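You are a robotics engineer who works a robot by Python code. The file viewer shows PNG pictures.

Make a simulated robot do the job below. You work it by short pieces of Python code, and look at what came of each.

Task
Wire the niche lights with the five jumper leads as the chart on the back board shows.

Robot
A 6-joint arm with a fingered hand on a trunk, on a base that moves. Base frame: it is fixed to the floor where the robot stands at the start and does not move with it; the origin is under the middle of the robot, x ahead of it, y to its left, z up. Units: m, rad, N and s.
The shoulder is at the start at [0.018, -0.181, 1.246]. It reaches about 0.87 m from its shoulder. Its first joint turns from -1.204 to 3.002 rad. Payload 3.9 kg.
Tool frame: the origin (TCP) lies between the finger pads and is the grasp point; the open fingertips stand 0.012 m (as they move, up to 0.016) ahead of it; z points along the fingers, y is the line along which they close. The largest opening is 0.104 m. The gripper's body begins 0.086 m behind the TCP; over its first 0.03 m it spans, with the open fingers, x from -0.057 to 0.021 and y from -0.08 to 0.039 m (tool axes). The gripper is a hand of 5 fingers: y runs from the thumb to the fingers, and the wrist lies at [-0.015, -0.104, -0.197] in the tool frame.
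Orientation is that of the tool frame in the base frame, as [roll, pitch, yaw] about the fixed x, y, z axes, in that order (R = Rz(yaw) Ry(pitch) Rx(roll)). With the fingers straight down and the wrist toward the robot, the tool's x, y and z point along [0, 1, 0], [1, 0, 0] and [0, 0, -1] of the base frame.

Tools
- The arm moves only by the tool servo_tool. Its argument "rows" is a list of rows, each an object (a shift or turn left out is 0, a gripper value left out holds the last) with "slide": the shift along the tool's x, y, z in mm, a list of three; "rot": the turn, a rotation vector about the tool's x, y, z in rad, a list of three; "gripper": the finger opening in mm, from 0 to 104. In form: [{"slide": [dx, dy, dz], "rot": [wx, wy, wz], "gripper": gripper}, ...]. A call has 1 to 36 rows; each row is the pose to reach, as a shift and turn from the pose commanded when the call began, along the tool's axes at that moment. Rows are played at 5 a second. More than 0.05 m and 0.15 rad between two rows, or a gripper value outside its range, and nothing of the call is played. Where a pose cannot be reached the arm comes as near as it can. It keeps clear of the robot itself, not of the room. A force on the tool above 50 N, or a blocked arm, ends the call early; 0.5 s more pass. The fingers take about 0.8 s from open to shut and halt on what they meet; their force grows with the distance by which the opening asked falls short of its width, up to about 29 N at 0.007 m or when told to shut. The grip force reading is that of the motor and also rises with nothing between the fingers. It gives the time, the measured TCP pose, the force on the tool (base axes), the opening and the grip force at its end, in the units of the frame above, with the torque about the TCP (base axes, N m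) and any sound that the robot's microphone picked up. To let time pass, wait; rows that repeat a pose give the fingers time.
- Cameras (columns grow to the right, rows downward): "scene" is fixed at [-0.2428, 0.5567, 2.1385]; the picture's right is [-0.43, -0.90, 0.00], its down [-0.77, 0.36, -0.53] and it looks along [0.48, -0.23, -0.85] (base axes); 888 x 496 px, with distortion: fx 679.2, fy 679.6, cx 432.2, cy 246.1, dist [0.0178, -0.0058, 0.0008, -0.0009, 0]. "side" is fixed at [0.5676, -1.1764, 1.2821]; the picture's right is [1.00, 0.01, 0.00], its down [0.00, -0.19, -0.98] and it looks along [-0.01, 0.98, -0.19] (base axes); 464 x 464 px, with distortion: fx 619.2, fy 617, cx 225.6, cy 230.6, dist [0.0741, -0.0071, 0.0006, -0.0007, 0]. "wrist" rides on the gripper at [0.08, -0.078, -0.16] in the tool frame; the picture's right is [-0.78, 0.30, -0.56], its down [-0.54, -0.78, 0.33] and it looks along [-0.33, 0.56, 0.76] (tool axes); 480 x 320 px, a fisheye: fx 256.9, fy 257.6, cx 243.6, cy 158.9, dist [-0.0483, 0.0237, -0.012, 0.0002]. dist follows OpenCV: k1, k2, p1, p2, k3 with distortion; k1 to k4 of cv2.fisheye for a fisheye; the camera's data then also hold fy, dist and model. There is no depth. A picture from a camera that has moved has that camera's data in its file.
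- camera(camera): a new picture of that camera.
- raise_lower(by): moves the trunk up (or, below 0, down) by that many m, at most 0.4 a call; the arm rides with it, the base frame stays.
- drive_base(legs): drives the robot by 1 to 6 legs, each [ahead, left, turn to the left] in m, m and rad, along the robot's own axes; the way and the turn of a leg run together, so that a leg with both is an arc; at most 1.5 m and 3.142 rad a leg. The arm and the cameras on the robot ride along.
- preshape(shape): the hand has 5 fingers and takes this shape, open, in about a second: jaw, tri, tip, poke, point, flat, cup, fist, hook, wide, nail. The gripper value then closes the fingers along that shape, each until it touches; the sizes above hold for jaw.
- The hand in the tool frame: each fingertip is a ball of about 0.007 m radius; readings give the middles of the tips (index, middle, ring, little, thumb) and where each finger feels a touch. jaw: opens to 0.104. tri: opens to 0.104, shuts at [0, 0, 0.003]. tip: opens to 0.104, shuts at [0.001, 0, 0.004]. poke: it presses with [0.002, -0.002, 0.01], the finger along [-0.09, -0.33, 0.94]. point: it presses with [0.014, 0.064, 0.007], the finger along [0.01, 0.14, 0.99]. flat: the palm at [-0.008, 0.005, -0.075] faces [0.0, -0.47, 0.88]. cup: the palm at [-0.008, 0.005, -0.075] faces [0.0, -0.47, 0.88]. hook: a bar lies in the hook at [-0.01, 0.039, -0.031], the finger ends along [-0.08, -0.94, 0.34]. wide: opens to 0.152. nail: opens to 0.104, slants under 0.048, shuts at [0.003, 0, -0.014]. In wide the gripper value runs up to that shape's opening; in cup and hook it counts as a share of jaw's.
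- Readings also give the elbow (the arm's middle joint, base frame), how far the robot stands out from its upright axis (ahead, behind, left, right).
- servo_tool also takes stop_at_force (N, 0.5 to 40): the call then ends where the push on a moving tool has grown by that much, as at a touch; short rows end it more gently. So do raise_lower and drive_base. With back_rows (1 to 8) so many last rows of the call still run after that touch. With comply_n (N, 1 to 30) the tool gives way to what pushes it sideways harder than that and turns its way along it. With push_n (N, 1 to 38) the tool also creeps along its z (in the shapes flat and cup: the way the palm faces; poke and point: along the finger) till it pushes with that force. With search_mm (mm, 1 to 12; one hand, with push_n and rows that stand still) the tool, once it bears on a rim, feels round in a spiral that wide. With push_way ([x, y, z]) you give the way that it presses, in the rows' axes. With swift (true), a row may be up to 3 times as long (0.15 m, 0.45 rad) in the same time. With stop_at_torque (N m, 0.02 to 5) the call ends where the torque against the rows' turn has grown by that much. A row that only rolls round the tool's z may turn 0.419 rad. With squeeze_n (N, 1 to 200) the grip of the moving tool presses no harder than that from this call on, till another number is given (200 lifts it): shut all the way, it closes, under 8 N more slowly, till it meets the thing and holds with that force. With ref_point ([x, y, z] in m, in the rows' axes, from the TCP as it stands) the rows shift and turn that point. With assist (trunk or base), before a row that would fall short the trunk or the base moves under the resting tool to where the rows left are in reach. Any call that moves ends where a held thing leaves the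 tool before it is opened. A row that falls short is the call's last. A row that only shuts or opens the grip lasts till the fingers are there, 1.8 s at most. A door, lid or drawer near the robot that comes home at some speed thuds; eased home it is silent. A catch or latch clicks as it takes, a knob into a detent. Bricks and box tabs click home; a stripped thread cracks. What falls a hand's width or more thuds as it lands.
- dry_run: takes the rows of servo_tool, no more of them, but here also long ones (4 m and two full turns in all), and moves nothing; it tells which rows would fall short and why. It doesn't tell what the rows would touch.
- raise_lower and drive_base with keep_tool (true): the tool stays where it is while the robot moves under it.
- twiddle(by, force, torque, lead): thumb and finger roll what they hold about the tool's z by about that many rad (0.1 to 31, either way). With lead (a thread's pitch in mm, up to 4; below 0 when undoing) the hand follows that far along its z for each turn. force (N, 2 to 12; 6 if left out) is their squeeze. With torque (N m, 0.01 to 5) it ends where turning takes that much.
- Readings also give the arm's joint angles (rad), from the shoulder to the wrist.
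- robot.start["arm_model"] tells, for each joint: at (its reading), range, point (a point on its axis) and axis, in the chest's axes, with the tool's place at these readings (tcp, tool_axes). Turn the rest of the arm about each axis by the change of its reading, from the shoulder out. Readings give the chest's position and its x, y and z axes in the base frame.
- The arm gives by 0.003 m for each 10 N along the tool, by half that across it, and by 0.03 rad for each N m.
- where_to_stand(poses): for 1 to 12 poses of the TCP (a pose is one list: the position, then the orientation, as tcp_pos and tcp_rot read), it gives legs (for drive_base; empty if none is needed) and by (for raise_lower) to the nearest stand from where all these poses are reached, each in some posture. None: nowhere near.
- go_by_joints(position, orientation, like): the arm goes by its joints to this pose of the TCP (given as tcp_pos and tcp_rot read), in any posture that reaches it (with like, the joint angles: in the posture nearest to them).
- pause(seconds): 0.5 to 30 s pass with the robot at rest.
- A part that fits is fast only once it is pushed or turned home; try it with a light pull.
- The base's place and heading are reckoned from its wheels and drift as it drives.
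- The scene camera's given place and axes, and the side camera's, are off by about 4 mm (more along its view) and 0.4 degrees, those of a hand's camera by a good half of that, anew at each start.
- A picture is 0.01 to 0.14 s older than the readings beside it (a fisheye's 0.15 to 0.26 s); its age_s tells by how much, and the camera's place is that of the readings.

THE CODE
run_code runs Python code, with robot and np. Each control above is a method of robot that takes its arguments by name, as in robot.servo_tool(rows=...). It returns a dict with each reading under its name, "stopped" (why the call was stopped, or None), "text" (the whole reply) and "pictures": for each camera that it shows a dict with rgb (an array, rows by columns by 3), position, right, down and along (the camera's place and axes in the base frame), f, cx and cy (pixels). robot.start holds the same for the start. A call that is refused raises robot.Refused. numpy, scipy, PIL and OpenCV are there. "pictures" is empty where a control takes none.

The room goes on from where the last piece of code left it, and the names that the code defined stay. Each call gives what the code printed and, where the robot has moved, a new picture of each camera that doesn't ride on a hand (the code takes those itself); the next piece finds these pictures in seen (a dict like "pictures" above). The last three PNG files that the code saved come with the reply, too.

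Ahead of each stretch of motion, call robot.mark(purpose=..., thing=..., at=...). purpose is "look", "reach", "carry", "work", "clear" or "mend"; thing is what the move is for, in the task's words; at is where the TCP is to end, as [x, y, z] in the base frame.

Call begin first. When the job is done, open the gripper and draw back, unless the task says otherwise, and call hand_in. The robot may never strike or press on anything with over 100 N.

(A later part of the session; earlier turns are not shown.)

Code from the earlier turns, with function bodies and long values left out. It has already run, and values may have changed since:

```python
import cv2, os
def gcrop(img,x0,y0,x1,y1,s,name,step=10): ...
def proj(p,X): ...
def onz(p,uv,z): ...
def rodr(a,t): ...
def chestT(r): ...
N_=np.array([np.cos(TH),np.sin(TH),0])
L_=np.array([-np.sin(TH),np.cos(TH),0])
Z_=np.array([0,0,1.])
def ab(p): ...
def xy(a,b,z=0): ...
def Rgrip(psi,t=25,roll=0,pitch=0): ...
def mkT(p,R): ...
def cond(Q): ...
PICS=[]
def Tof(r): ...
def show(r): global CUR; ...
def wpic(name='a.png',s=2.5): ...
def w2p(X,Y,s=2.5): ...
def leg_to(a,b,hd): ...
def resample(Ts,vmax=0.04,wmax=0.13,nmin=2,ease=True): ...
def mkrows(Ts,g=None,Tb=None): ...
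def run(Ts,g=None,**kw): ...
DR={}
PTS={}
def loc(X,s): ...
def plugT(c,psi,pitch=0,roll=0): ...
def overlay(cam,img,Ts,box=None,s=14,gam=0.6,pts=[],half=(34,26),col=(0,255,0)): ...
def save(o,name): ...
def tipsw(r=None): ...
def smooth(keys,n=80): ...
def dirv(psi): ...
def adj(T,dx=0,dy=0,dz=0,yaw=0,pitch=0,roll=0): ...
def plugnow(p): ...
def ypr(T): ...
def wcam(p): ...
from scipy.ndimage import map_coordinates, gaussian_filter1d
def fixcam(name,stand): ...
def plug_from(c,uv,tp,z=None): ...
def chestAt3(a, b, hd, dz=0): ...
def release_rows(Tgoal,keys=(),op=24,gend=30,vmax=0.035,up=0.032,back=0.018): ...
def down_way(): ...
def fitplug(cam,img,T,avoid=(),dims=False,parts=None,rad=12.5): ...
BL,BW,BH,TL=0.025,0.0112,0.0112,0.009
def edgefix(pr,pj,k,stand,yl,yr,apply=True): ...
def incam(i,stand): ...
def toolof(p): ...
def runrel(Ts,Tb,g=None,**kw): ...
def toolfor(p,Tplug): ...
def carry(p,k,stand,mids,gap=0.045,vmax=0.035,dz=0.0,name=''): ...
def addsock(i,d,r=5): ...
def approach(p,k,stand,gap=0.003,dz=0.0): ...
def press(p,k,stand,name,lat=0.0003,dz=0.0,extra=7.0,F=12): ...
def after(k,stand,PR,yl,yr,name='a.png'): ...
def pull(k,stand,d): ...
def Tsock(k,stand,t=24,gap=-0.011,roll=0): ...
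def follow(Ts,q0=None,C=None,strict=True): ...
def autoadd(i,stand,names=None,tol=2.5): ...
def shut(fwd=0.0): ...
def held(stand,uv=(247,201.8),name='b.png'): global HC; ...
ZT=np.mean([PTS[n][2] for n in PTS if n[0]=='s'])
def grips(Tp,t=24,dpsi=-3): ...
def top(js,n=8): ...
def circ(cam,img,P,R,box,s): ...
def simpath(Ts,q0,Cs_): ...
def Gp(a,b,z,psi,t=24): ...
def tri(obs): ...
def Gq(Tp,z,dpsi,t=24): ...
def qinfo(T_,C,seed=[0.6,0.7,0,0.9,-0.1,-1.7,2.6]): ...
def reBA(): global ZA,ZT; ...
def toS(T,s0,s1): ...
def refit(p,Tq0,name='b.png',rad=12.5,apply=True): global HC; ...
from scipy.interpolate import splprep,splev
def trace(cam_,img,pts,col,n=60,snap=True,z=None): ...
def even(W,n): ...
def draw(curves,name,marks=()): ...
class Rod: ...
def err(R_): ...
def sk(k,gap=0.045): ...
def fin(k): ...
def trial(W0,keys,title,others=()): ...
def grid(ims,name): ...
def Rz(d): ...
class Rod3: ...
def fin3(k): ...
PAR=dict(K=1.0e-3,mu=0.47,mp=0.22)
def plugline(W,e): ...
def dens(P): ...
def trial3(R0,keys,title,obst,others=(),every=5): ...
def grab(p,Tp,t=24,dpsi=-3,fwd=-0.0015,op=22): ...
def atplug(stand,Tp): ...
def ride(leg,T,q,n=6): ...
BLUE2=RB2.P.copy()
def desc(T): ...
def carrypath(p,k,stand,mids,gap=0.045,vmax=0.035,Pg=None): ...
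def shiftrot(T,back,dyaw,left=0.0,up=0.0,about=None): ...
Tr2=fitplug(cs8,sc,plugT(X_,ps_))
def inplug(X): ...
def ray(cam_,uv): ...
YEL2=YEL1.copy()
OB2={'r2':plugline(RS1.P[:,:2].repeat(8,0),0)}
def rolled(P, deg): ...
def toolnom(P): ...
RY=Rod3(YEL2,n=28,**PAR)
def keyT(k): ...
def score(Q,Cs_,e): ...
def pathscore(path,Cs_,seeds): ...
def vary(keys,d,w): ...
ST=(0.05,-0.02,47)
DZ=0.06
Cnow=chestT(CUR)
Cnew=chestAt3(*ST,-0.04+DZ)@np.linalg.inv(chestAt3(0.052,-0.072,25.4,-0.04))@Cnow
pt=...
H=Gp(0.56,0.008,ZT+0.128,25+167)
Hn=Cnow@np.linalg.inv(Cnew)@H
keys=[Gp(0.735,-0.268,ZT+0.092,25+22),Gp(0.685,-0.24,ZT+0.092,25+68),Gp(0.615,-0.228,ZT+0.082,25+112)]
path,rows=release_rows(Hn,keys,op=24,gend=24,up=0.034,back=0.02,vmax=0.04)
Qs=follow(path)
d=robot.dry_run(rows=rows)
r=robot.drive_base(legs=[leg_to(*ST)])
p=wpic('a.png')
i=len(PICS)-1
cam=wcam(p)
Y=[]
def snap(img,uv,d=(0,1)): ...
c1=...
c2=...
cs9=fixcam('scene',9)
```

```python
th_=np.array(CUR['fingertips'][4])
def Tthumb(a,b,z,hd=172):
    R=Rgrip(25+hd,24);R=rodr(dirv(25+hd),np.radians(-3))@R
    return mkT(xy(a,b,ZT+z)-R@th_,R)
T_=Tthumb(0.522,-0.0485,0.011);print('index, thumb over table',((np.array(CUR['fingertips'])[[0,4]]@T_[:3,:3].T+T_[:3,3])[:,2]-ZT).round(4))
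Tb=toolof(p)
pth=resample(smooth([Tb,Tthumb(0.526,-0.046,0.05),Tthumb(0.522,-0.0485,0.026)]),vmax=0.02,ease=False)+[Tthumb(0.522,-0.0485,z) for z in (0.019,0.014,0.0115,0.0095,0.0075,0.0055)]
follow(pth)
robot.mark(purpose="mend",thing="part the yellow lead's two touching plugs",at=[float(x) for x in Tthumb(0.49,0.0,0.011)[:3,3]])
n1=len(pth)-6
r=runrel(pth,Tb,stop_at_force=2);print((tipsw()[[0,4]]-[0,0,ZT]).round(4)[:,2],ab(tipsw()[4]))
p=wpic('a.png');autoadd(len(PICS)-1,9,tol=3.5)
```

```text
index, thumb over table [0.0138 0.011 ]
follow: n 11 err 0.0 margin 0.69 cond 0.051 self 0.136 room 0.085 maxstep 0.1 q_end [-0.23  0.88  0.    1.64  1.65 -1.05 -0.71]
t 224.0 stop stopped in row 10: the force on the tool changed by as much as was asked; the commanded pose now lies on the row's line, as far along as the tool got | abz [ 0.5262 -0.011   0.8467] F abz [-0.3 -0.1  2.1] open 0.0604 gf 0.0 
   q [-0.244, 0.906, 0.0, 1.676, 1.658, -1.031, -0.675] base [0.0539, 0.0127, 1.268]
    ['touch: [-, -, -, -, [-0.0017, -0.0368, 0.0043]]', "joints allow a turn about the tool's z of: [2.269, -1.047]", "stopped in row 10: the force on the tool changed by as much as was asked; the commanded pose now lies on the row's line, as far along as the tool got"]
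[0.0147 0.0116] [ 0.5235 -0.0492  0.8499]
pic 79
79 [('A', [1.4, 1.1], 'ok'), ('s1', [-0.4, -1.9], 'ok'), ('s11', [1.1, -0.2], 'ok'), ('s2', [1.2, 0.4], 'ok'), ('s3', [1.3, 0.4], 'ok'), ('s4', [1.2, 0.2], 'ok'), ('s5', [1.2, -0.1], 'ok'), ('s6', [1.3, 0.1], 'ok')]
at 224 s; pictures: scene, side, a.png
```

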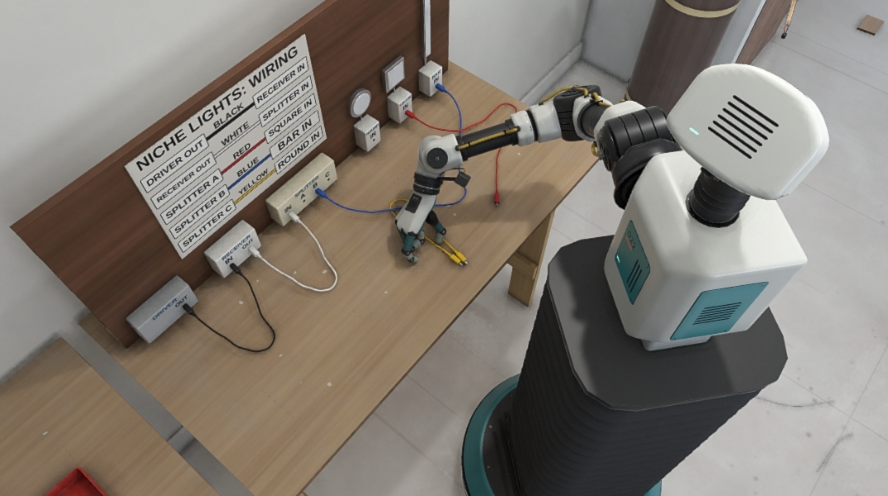

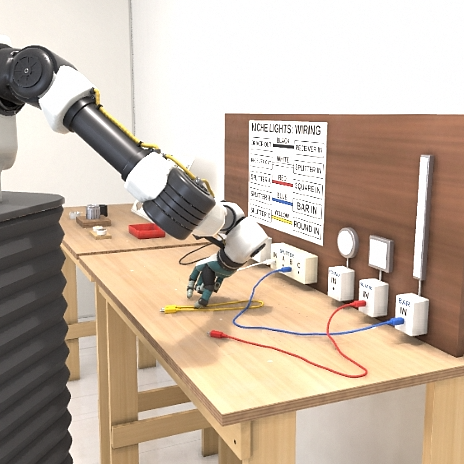

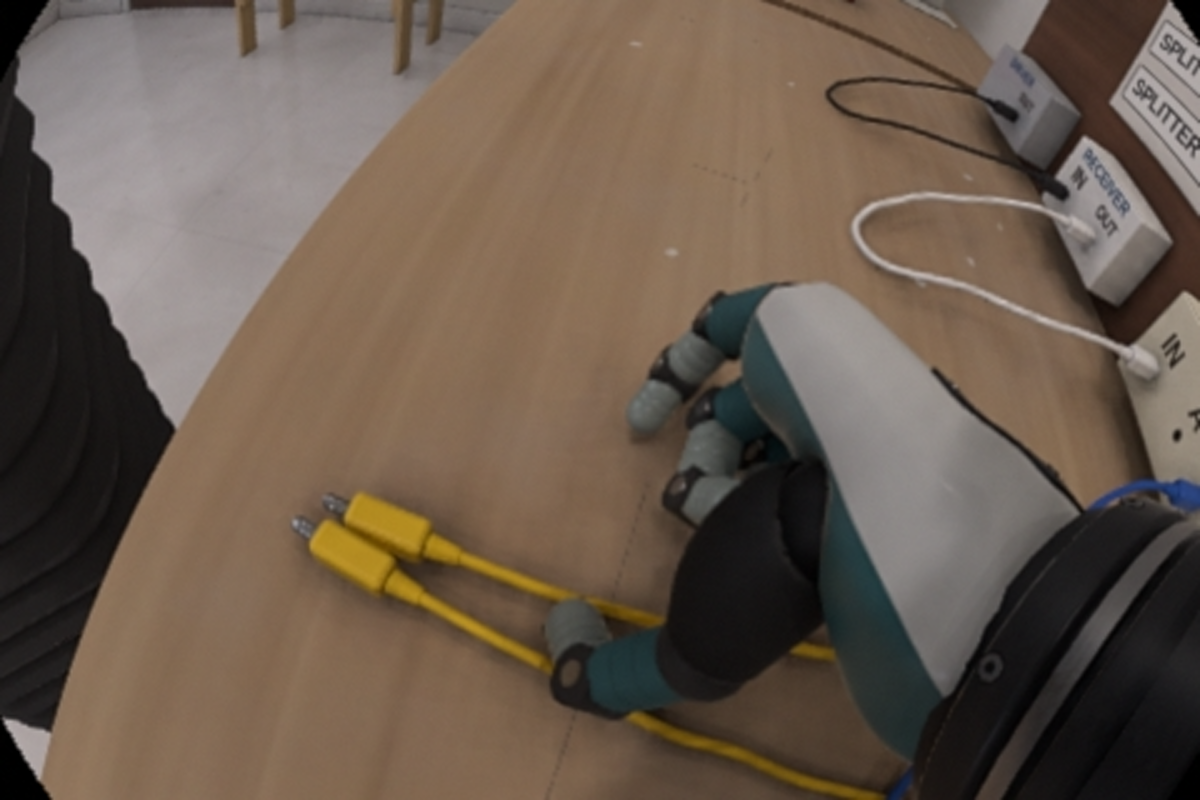

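```python
Tn=Tof(CUR)
def mv(T,da,db,dz): T=T.copy();T[:3,3]+=da*N_+db*L_+dz*Z_;return T
pth=[mv(Tn,*x) for x in ((0,0.004,0.001),(-0.003,0.012,0.001),(-0.010,0.022,0.001),(-0.018,0.032,0.001),(-0.025,0.041,0.001),(-0.029,0.047,0.001),(-0.030,0.049,0.001))]
follow(pth);r=run(pth,stop_at_force=6)
p=wpic('a.png');autoadd(len(PICS)-1,9,tol=3.5)
```

```text
follow: n 7 err 0.0 margin 0.76 cond 0.078 self 0.113 room 0.092 maxstep 0.05 q_end [-0.2   0.75  0.    1.76  1.45 -1.09 -0.54]
t 226.8 stop None | abz [0.4952 0.0385 0.8466] F abz [-0.  -0.1 -0.1] open 0.0605 gf 0.1 
   q [-0.204, 0.747, 0.0, 1.784, 1.435, -1.087, -0.524] base [0.0539, 0.0127, 1.268]
    ["joints allow a turn about the tool's z of: [2.269, -1.222]"]
   end err mm [-1.   0.5 -1.1] deg [-0. -0.  0.]
pic 80
80 [('s1', [-0.2, -0.5], 'ok'), ('s11', [0.0, -0.1], 'ok'), ('s2', [-0.4, -0.0], 'ok'), ('s3', [-0.1, -0.1], 'ok'), ('s4', [-0.1, -0.1], 'ok'), ('s5', [-0.0, -0.0], 'ok')]
at 227 s; pictures: scene, side, a.png
```

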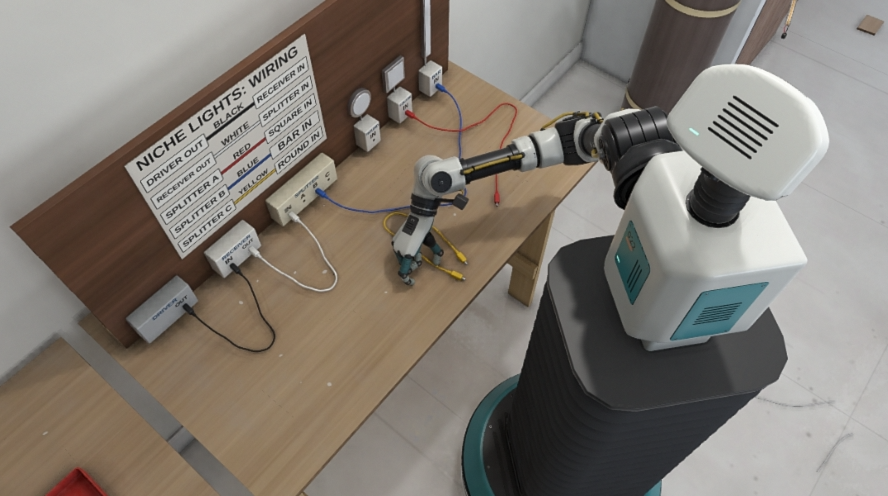

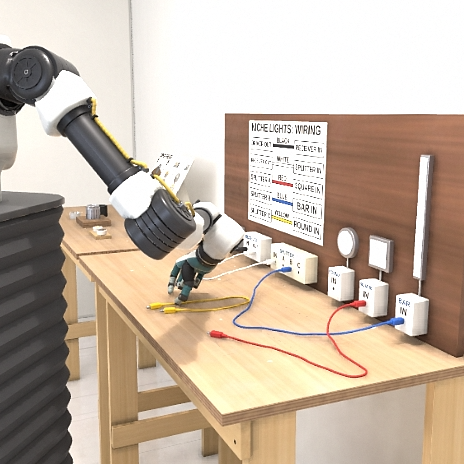

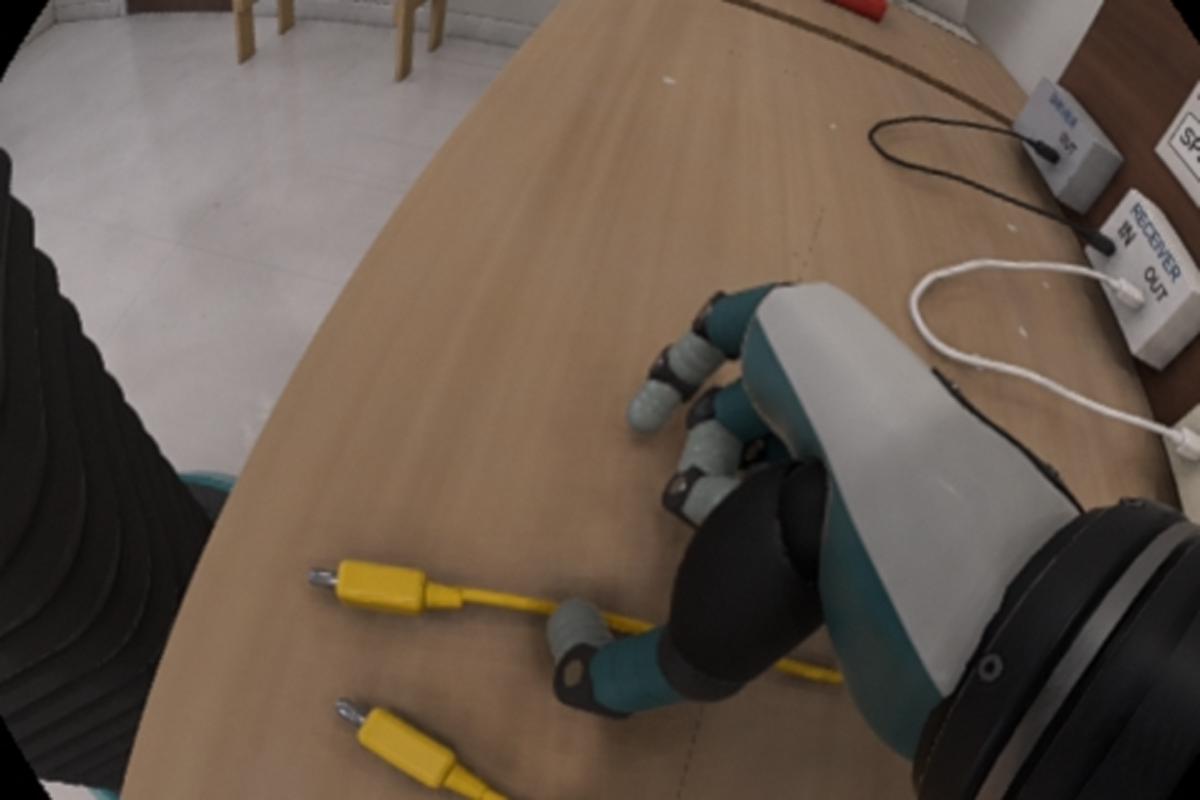

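```python
cam=wcam(p);Y=[]
for uv,tp in (((381,587),(309,576)),((405,749),(337,706))):
    X_,ps_=plug_from(cam,w2p(*uv),w2p(*tp));Tq=fitplug(cam,p['rgb'],plugT(X_,ps_));Y.append(Tq);print(ab(Tq[:3,3]),ypr(Tq)[0]-25)
save(overlay(cam,p['rgb'],Y,(110,210,245,320),8,gam=.9),'a.png')
I=np.linalg.inv(Y[0]);print('second plug in the first one\'s axes',[((I@Y[1]@np.r_[x,0,0,1])[:2]*1000).round(0) for x in (0.0215,0.0125,0,-0.0125,-0.027)])
print('table edge',[ab(onz(cam,w2p(*u),ZT))[:2].round(3) for u in ((220,518),(160,670),(300,362))])
gcrop(seen['scene']['rgb'],360,180,500,300,7,'b.png')
```

```text
fit [-0.21  0.12  0.81] -0.2459
[ 0.4367 -0.0006  0.8439] -168.9
fit [ 0.46 -0.2   0.29] -0.3013
[ 0.4541 -0.0431  0.8439] -195.3
second plug in the first one's axes [array([10., 35.]), array([ 2., 39.]), array([-9., 45.]), array([-20.,  51.]), array([-33.,  57.])]
table edge [array([0.378, 0.005]), array([ 0.377, -0.048]), array([0.38 , 0.069])]
at 227 s; pictures: a.png, b.png
```

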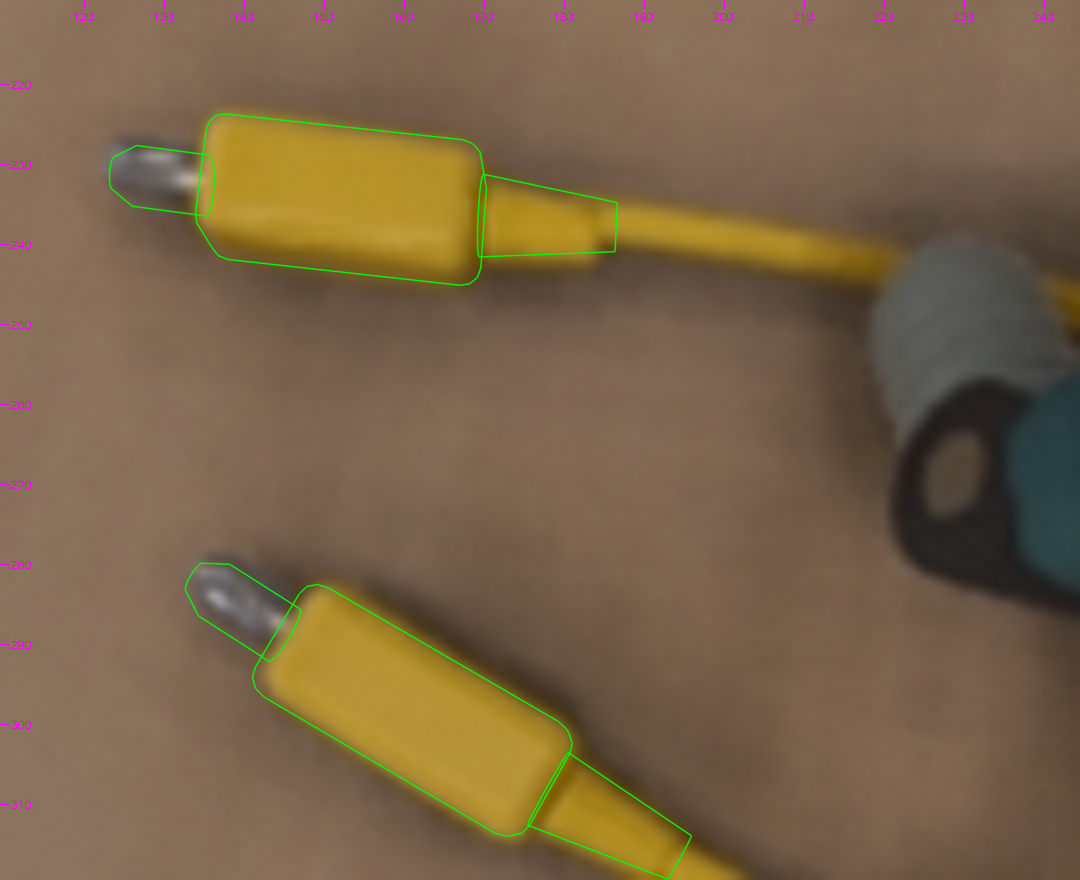

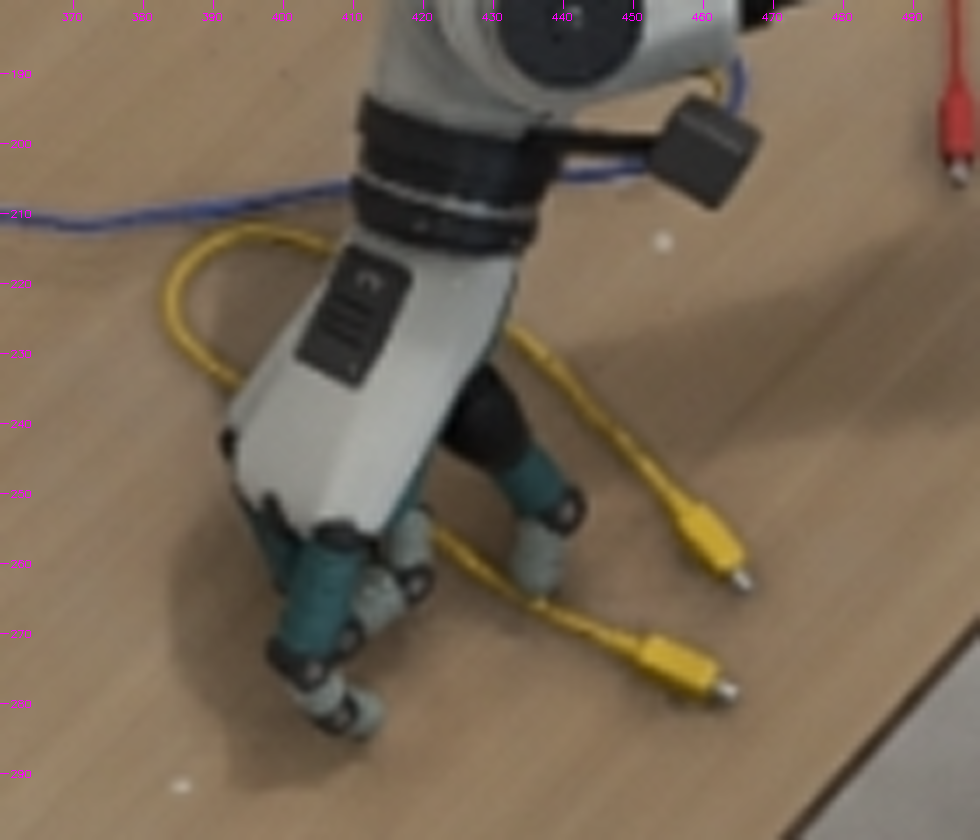

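```python
Tn=Tof(CUR)
Tp=plugT(Y[0][:3,3]+0.016*L_+0.003*N_,ypr(Y[0])[0]+2)
H=Gq(Tp,0.040,-8)
print([qinfo(Gq(Tp,z,-3),chestT(CUR),CUR['joint angles']) for z in (0.005,0.04)])
sw=[mv(Tn,*x) for x in ((0.001,0.006,0),(0.002,0.013,0),(0.003,0.017,0))]
up=mv(Tn,0.001,0.014,0.012)
pth=sw+resample(smooth([sw[-1],up,mv(H,0.03,0.01,0.003),H]),vmax=0.02,wmax=0.1)
follow(pth);rows=mkrows(pth)
for r_ in rows[-3:]: r_['gripper']=22.0
r=robot.servo_tool(rows=rows);show(r)
p=wpic('a.png');autoadd(len(PICS)-1,9,tol=3.5)
cam=wcam(p);print(proj(cam,Tp[:3,3])*2.5)
```

```text
['ok m0.66 j4 1.80', 'ok m0.60 j4 1.91']
follow: n 10 err 0.0 margin 0.57 cond 0.078 self 0.102 room 0.091 maxstep 0.06 q_end [-0.29  0.79  0.    1.94  1.44 -1.21 -0.57]
t 229.2 stop None | abz [0.4374 0.0156 0.8652] F abz [ 0.1 -0.2 -0.2] open 0.0252 gf 0.1 
   q [-0.298, 0.792, 0.0, 1.967, 1.424, -1.211, -0.539] base [0.0539, 0.0127, 1.268]
    ["joints allow a turn about the tool's z of: [1.745, -0.873]"]
pic 81
81 [('s11', [0.3, 0.7], 'ok'), ('s2', [0.2, 1.2], 'ok'), ('s3', [0.4, 1.3], 'ok'), ('s4', [0.4, 0.9], 'ok'), ('s5', [0.6, 1.0], 'ok')]
[599.549  538.6432]
at 229 s; pictures: scene, side, a.png
```

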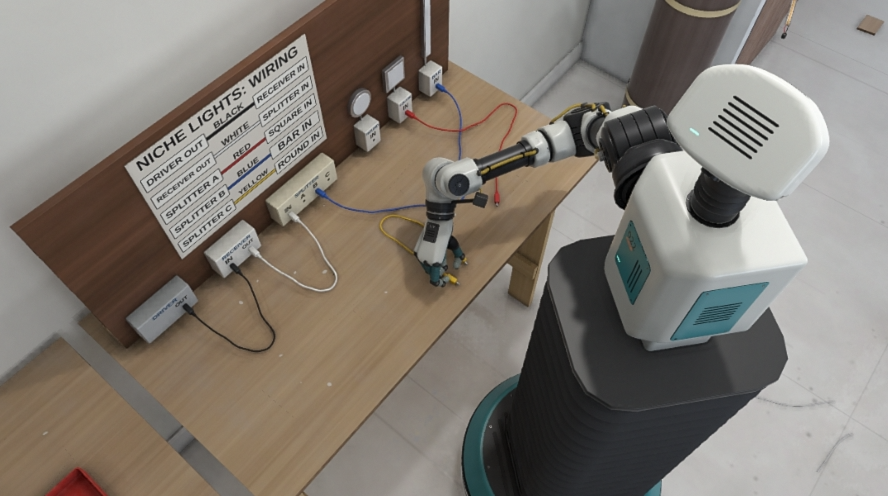

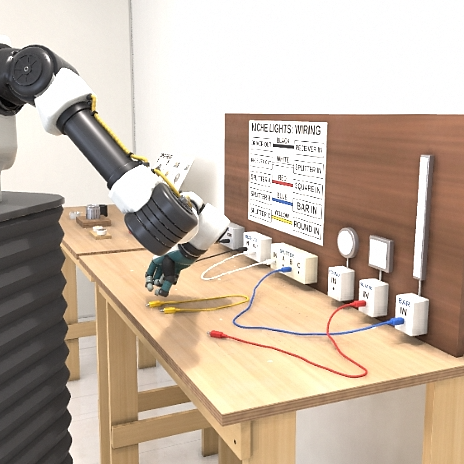

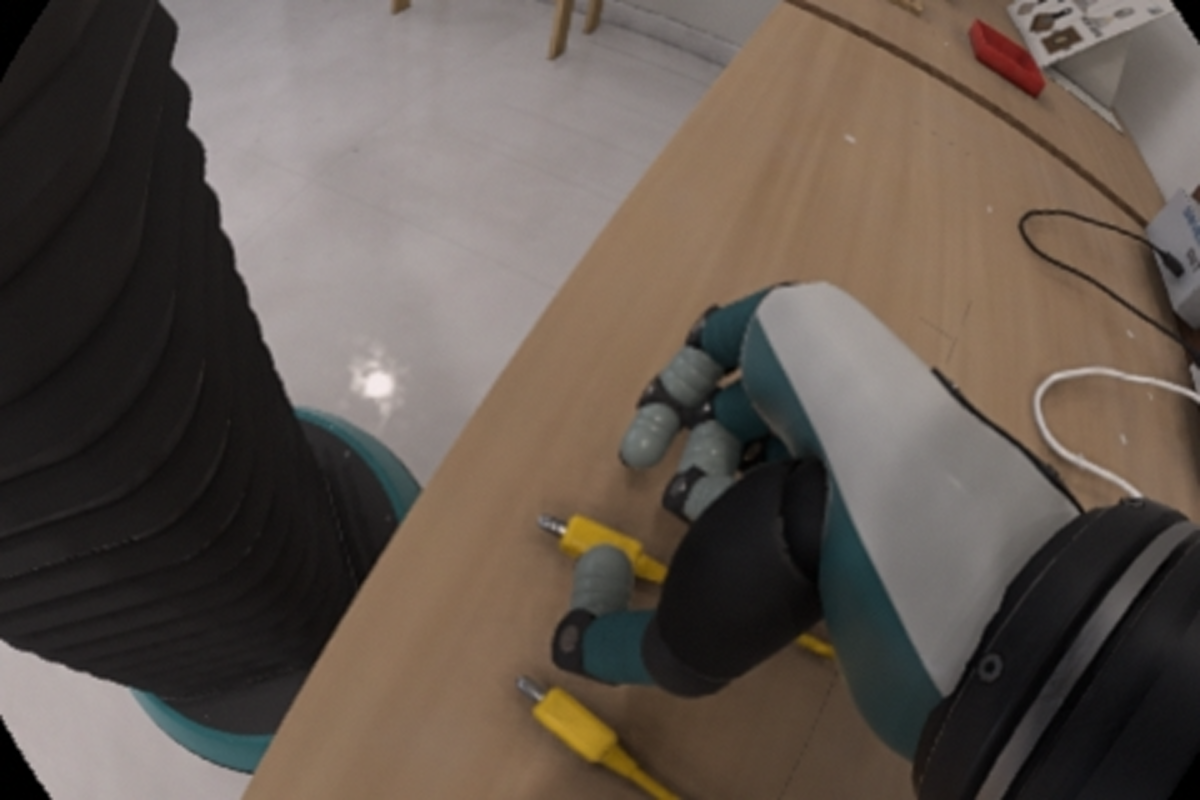

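```python
import inspect
cam=wcam(p)
Tp2=fitplug(cam,p['rgb'],Tp,proj(cam,tipsw()[[0,4]]),rad=13)
print(ab(Tp2[:3,3]),ypr(Tp2),proj(cam,Tp2[:3,3]))
save(overlay(cam,p['rgb'],[Tp2],(160,130,340,260),5,gam=.8,pts=tipsw()[[0,4]]),'a.png')
save(cv2.resize(p['rgb'],None,fx=2.5,fy=2.5,interpolation=cv2.INTER_CUBIC),'b.png')
```

```text
fit [-0.57  3.06 -0.24] -0.2156
[0.441  0.0126 0.8439] [-142.4   -0.     0. ] [239.8736 219.0068]
at 229 s; pictures: a.png, b.png
```

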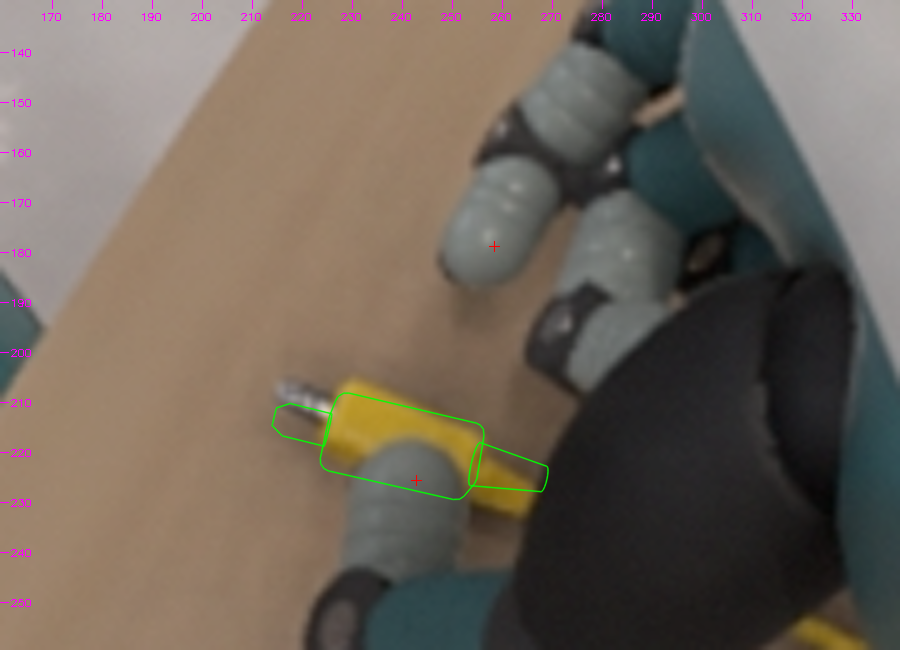

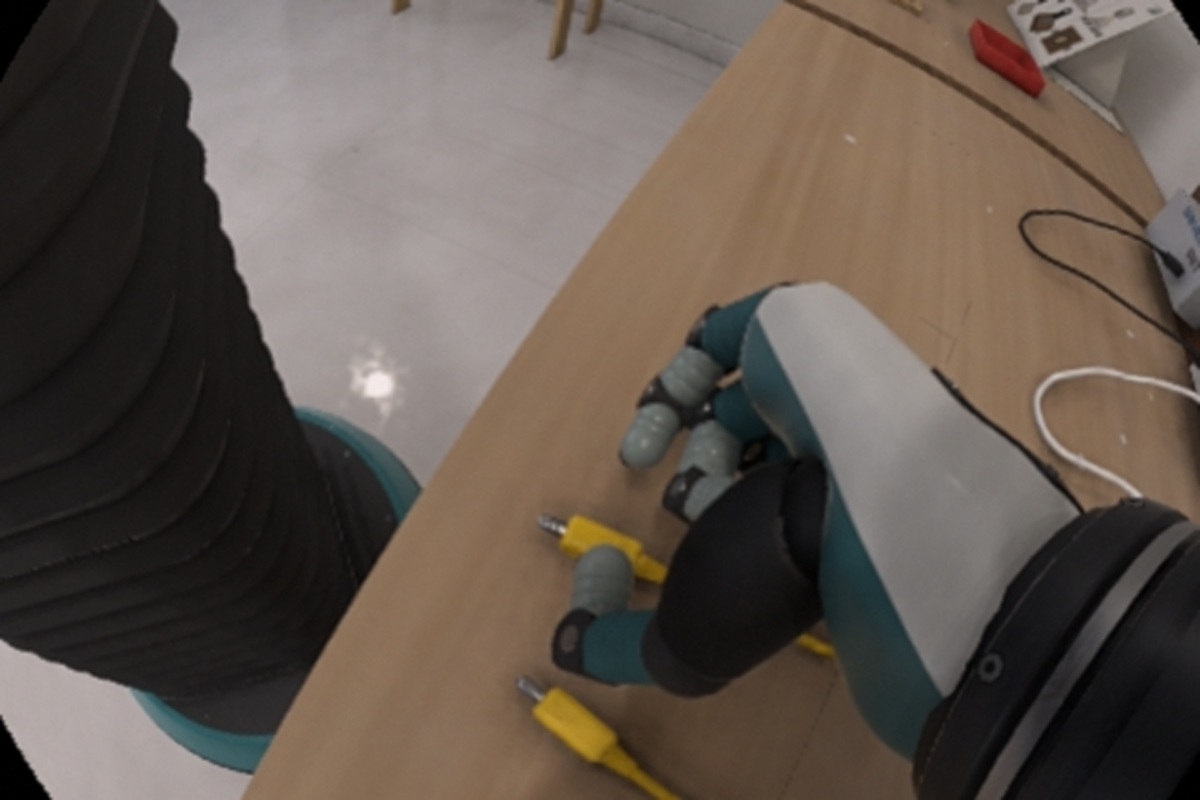

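```python
print(BL,BW,TL)
zz=Tp[2,3]
A_=onz(cam,(215.5,208),zz);B_=onz(cam,(265.5,230),zz)
d_=A_-B_;psi_=np.degrees(np.arctan2(d_[1],d_[0]));print(np.linalg.norm(d_),psi_-25+360)
c_=A_-d_/np.linalg.norm(d_)*(TL+BL/2)
Tp2=fitplug(cam,p['rgb'],plugT(c_,psi_),proj(cam,tipsw()[[0,4]]),rad=13)
print(ab(Tp2[:3,3]),ypr(Tp2),proj(cam,Tp2[:3,3]))
save(overlay(cam,p['rgb'],[Tp2],(160,130,340,260),5,gam=.8,pts=tipsw()[[0,4]]),'a.png')
T=toolof(p);print(np.degrees(np.arctan2(T[1,0],T[0,0])),ab(tipsw()[0]),ab(tipsw()[4]))
```

```text
0.025 0.0112 0.009
0.04513993737159494 181.08473413116184
fit [-0.07 -0.25  1.38] -0.2548
[0.4406 0.0128 0.8439] [-151.1   -0.     0. ] [239.5585 218.5349]
-150.17663305308028 [0.44   0.034  0.8791] [ 0.4432 -0.0046  0.8799]
at 229 s; pictures: a.png
```

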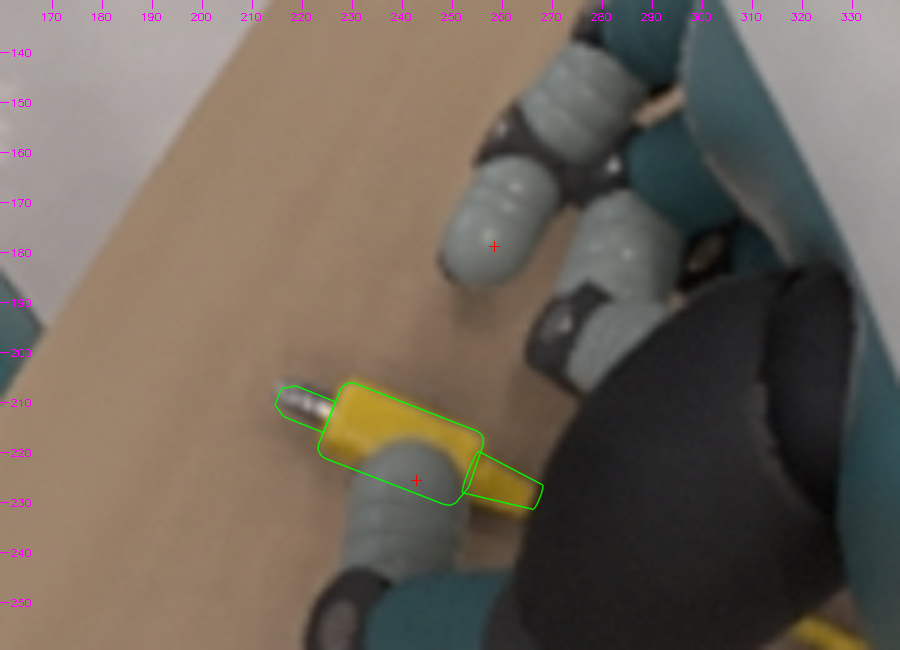

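```python
Tp=adj(Tp2,0,0,0,-1.2)
robot.mark(purpose="reach",thing="first plug of the yellow lead",at=[float(Tp[0,3]),float(Tp[1,3]),float(ZT)])
r=grab(p,Tp,dpsi=-3,fwd=-0.002,op=21)
p,Tq=atplug(9,Tp)
```

```text
follow: n 8 err 0.0 margin 0.59 cond 0.08 self 0.107 room 0.076 maxstep 0.04 q_end [-0.3   0.71  0.    1.85  1.38 -1.16 -0.59]
t 231.7 stop stopped in row 8: the force on the tool changed by as much as was asked; the commanded pose now lies on the row's line, as far along as the tool got | abz [0.4388 0.0153 0.8348] F abz [ 1.2 -0.2  0.7] open 0.0217 gf 0.1 
   q [-0.314, 0.721, 0.0, 1.895, 1.368, -1.154, -0.555] base [0.0539, 0.0127, 1.268]
    ['touch: [[-0.0027, 0.0213, -0.0075], -, -, -, -]', "joints allow a turn about the tool's z of: [1.745, -1.047]", "stopped in row 8: the force on the tool changed by as much as was asked; the commanded pose now lies on the row's line, as far along as the tool got"]
tips over table [0.0106 0.0107]
pic 82
82 [('s11', [0.7, 0.2], 'ok'), ('s2', [0.6, 0.8], 'ok'), ('s3', [0.7, 0.5], 'ok'), ('s4', [0.6, 0.5], 'ok'), ('s5', [0.7, 0.4], 'ok')]
fit [ 0.53 -0.52  0.36] -0.2479
plug px [246.5185 202.2168] yaw in hand 3.6
at 232 s; pictures: scene, side, a.png
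```

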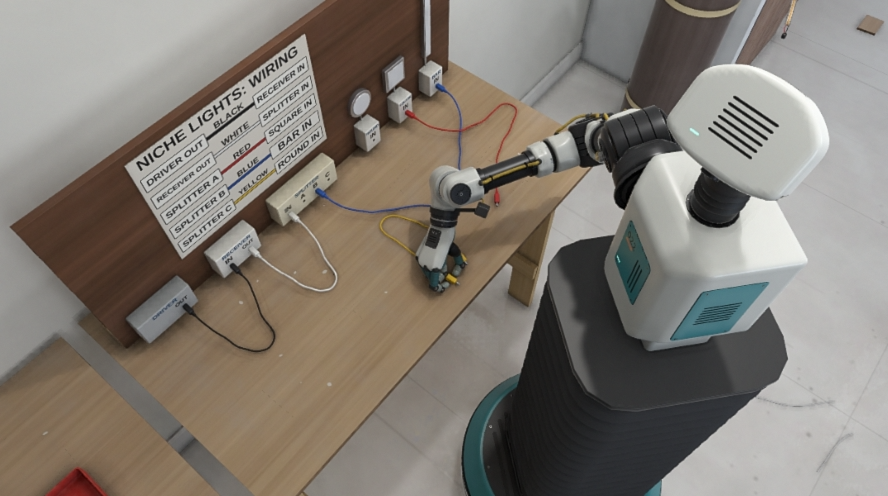

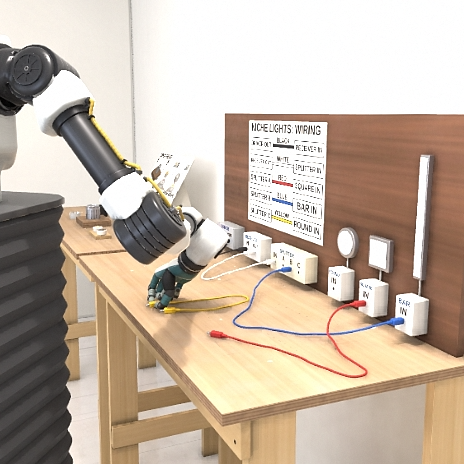

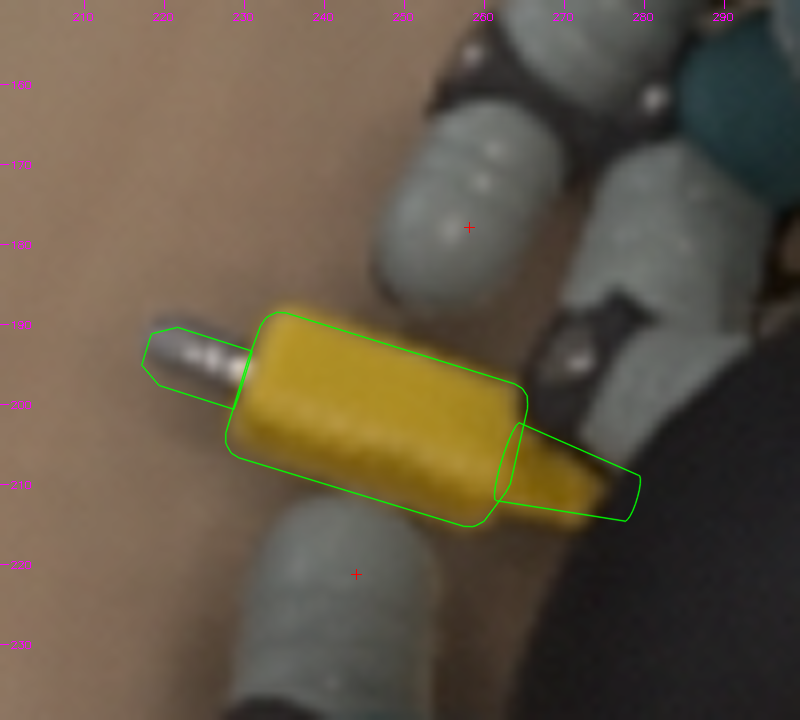

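```python
r=shut(-0.0005)
p=held(9)
```

```text
t 233.5 stop None | abz [0.439  0.014  0.8332] F abz [1.8 0.7 3.9] open 0.0086 gf 5.6 
   q [-0.316, 0.721, 0.0, 1.894, 1.37, -1.152, -0.56] base [0.0539, 0.0127, 1.268]
    ['mean force: [0.1, 0.28, 2.56]', 'touch: [[0.0011, 0.0074, -0.0112], -, -, -, [0.0019, -0.0083, -0.0135]]', "joints allow a turn about the tool's z of: [1.745, -1.047]"]
[0.0041, 0.0104, -0.0143] [0.0035, -0.0126, -0.0159] tips over table [0.0096 0.0108]
pic 83
83 [('s11', [0.8, 0.0], 'ok'), ('s2', [0.7, 0.4], 'ok'), ('s3', [0.7, 0.4], 'ok'), ('s4', [0.6, 0.2], 'ok'), ('s5', [0.6, 0.2], 'ok')]
axis over table by the pinch 0.0059
fit [-0.61  0.27  0.16] -0.2184
plug px [247.728  202.3841] yaw in hand 3.3 in tool [ 0.0022 -0.0014 -0.0107]
at 233 s; pictures: scene, side, b.png
```

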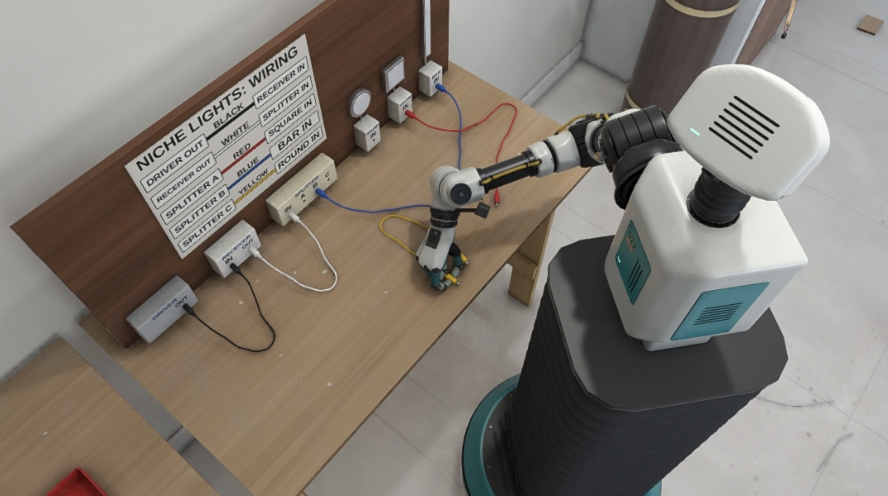

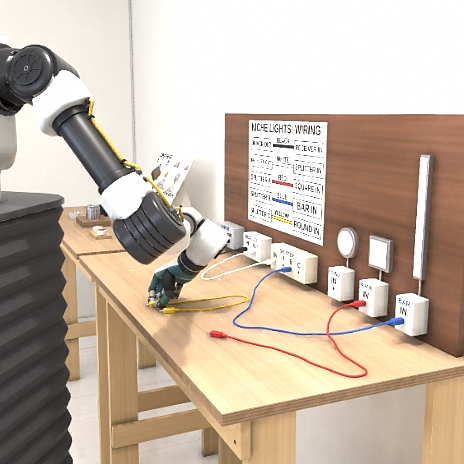

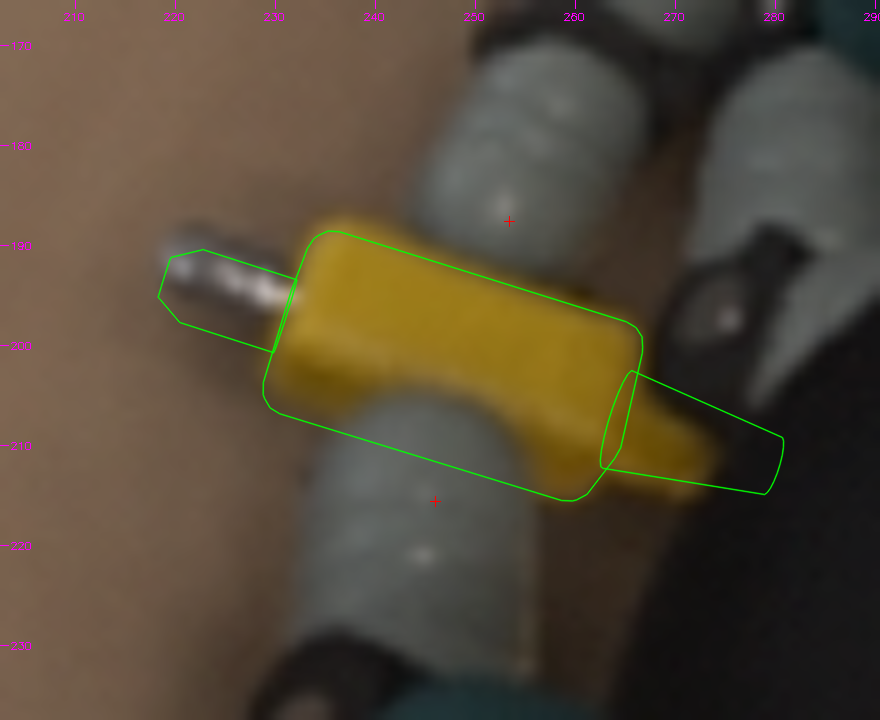

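```python
SC83=seen['scene']['rgb'].copy();SD83=seen['side']['rgb'].copy()
gcrop(SC83,365,185,505,305,7,'a.png')
gcrop(SD83,140,255,300,345,6,'b.png')
print([m for m in dir(Rod3) if not m.startswith('__')]); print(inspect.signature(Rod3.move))
print(RY.P[[0,1,2,3,-3,-2,-1]],len(RY.P), np.linalg.norm(np.diff(RY.P,axis=0),axis=1).sum(), np.linalg.norm(np.diff(YEL2,axis=0),axis=1).sum())
print(RY.__dict__.keys())
print(OB2.keys() if isinstance(OB2,dict) else type(OB2))
```

```text
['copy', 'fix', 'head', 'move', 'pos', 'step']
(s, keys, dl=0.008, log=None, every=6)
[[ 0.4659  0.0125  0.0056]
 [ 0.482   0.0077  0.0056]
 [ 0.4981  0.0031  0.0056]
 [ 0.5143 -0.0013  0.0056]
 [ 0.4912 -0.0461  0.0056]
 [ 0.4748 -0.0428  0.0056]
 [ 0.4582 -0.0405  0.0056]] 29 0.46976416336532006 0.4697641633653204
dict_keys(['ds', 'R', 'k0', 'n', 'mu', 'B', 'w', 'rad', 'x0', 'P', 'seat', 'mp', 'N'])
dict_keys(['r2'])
at 233 s; pictures: a.png, b.png
```

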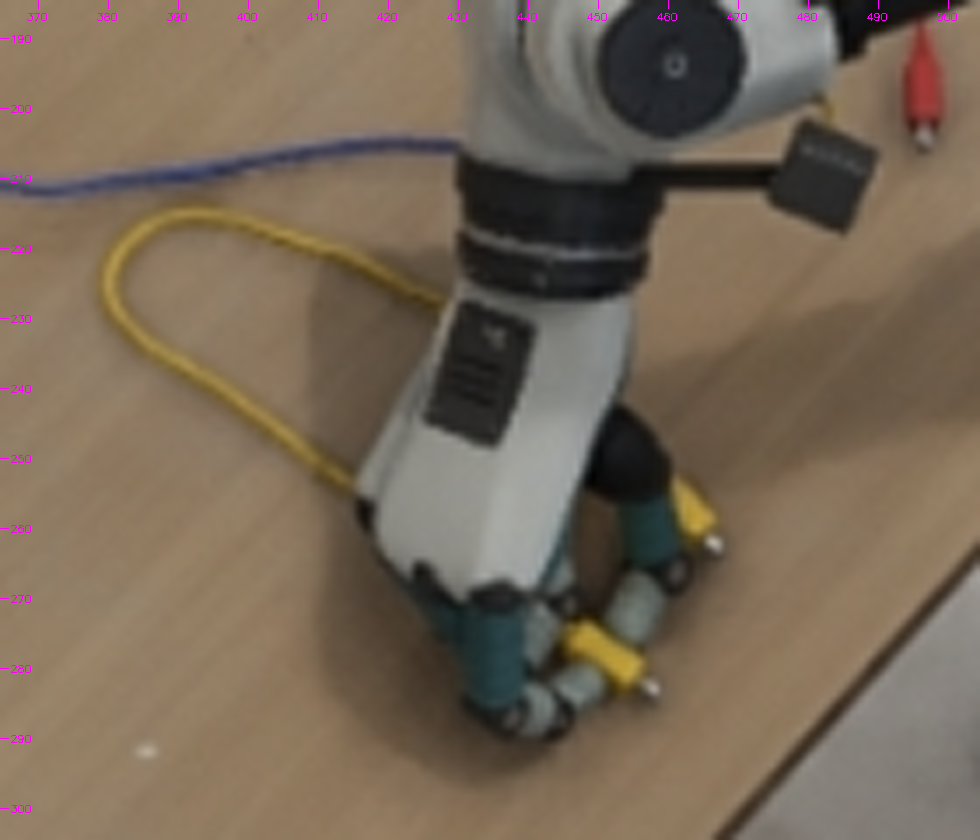

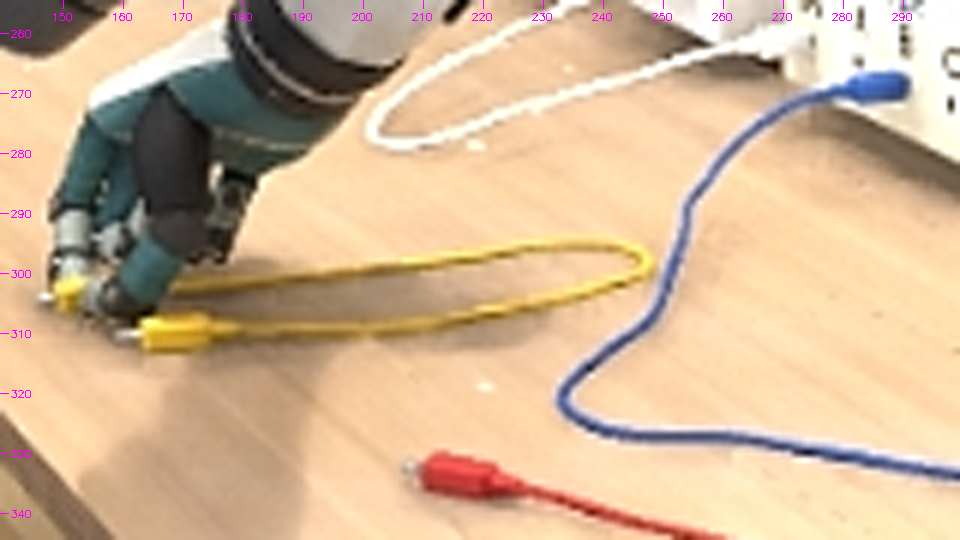

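```python
cs=fixcam('scene',9);cd=fixcam('side',9)
Pn=plugnow(p);print('y1',ab(Pn[:3,3]),ypr(Pn))
for z in (0.002,0.006,0.012):
    Wz=np.array([ab(onz(cs,u,ZT+z)) for u in [(415,254),(400,243),(385,233),(380,224),(385,217),(392,215),(410,220),(428,228)]])
    print(z,np.round([proj(cd,xy(*w)) for w in Wz],1).tolist())
print(np.round(Wz,3))
print(ab(Y[1][:3,3]) if np.ndim(Y[1])==2 else Y[1])
print(proj(cs,Y[1][:3,3]),proj(cd,Y[1][:3,3]))
```

```text
y1 [0.4409 0.0135 0.8442] [-151.8   -0.    -0. ]
0.002 [[196.4, 299.9], [214.0, 297.8], [230.6, 295.5], [242.1, 295.6], [247.6, 297.8], [246.9, 299.9], [233.8, 303.9], [217.0, 307.5]]
0.006 [[195.4, 298.2], [213.1, 296.1], [229.6, 293.8], [241.0, 293.9], [246.5, 296.1], [245.8, 298.2], [232.7, 302.1], [216.0, 305.7]]
0.012 [[194.0, 295.6], [211.6, 293.5], [228.1, 291.3], [239.5, 291.3], [244.9, 293.5], [244.2, 295.6], [231.1, 299.4], [214.4, 302.9]]
[[ 0.539  0.015  0.85 ]
 [ 0.584  0.014  0.85 ]
 [ 0.628  0.014  0.85 ]
 [ 0.653  0.002  0.85 ]
 [ 0.657 -0.02   0.85 ]
 [ 0.648 -0.034  0.85 ]
 [ 0.606 -0.049  0.85 ]
 [ 0.56  -0.057  0.85 ]]
[ 0.4541 -0.0431  0.8439]
[461.1153 257.8627] [168.8421 309.967 ]
at 233 s; pictures: none, as the robot has not moved
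```

```python
Wz=np.array([ab(onz(cs,u,ZT+0.002))[:2] for u in [(415,254),(400,243),(385,233),(380,224),(385,217),(392,215),(410,220),(428,228)]])
e1=ab(Pn[:3,3]-Pn[:3,0]*0.0)[:2];e2=ab(Y[1][:3,3])[:2]
h1=ab(Pn[:3,0])[:2];h2=ab(Y[1][:3,0])[:2]
print(YEL2[0],YEL2[-1])
Pts=np.vstack([e1,e1-0.025*h1,e1-0.05*h1,Wz,e2-0.05*h2,e2-0.025*h2,e2])
tck,_=splprep(Pts.T,s=len(Pts)*0.0006**2,k=3);YEL3=np.array(splev(np.linspace(0,1,400),tck)).T
print(np.linalg.norm(np.diff(YEL3,axis=0),axis=1).sum(),RY.head(0),RY.head(1),RY.n)
BLU3=trace(cs,SC83,[(322,194),(335,204),(350,210),(370,212),(395,209),(420,205),(440,204)],'b')
print(BLU3[::60].round(3))
print(BLUE2[::30].round(3))
```

```text
[0.4659 0.0125] [ 0.4584 -0.0397]
0.46536764663797336 163.14063364805563 172.2454228337358 28
[[ 0.823  0.016]
 [ 0.778  0.016]
 [ 0.735  0.005]
 [ 0.697 -0.018]
 [ 0.665 -0.05 ]
 [ 0.636 -0.085]
 [ 0.602 -0.114]]
[[ 0.794 -0.393  0.045]
 [ 0.7    0.01   0.023]]
at 233 s; pictures: none, as the robot has not moved
```

```python
import time
RY2=Rod3(YEL3,28,**PAR)
print(RY2.head(0),RY2.head(1),fin3('ROUND'))
r2ab=ab(toS(Tr2,8,9)[:3,3]);print(r2ab)
OBY={'r2':OB2['r2']}
BLall=np.vstack([BLU3[::10],[[0.565,-0.16],[0.55,-0.2]]])
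cands={
'A':[(0.441,0.0135,.028,183),(0.47,0.012,.04,160),(0.52,0.01,.055,110),(0.59,-0.02,.06,62),(0.66,-0.07,.06,25),(0.71,-0.13,.06,3)],
'B':[(0.441,0.0135,.028,183),(0.46,0.03,.05,155),(0.52,0.04,.07,105),(0.60,0.01,.08,60),(0.67,-0.06,.08,25),(0.72,-0.13,.06,3)],
'C':[(0.441,0.0135,.028,183),(0.47,0.015,.06,155),(0.53,0.01,.10,105),(0.60,-0.02,.11,60),(0.67,-0.07,.10,25),(0.72,-0.13,.07,3)],
'D':[(0.441,0.0135,.028,183),(0.47,0.03,.06,150),(0.54,0.04,.09,100),(0.62,0.02,.10,55),(0.69,-0.05,.09,20),(0.73,-0.13,.06,3)]}
ims=[];RES={}
t0=time.time()
for k_,ks in cands.items():
    im,R_=trial3(RY2,ks+fin3('ROUND'),k_,OBY,others=[BLall]);ims.append(im);RES[k_]=R_
print(time.time()-t0)
grid(ims,'a.png')
```

```text
-172.42580534466552 163.41413989958878 [(np.float64(0.7464295734582899), np.float64(-0.15389929212827913), 0.045, -1.5), (np.float64(0.8004295734582899), np.float64(-0.15389929212827913), 0.045, -1.5)]
[ 0.4877 -0.2279  0.8439]
A gaps mm {'r2': 7} free end [ 0.484 -0.039  0.003] 104
B gaps mm {'r2': 12} free end [ 0.467 -0.034  0.003] 110
C gaps mm {'r2': 15} free end [ 0.474 -0.035  0.003] 108
D gaps mm {'r2': 18} free end [ 0.467 -0.034  0.003] 110
11.70741891860962
at 233 s; pictures: a.png
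```

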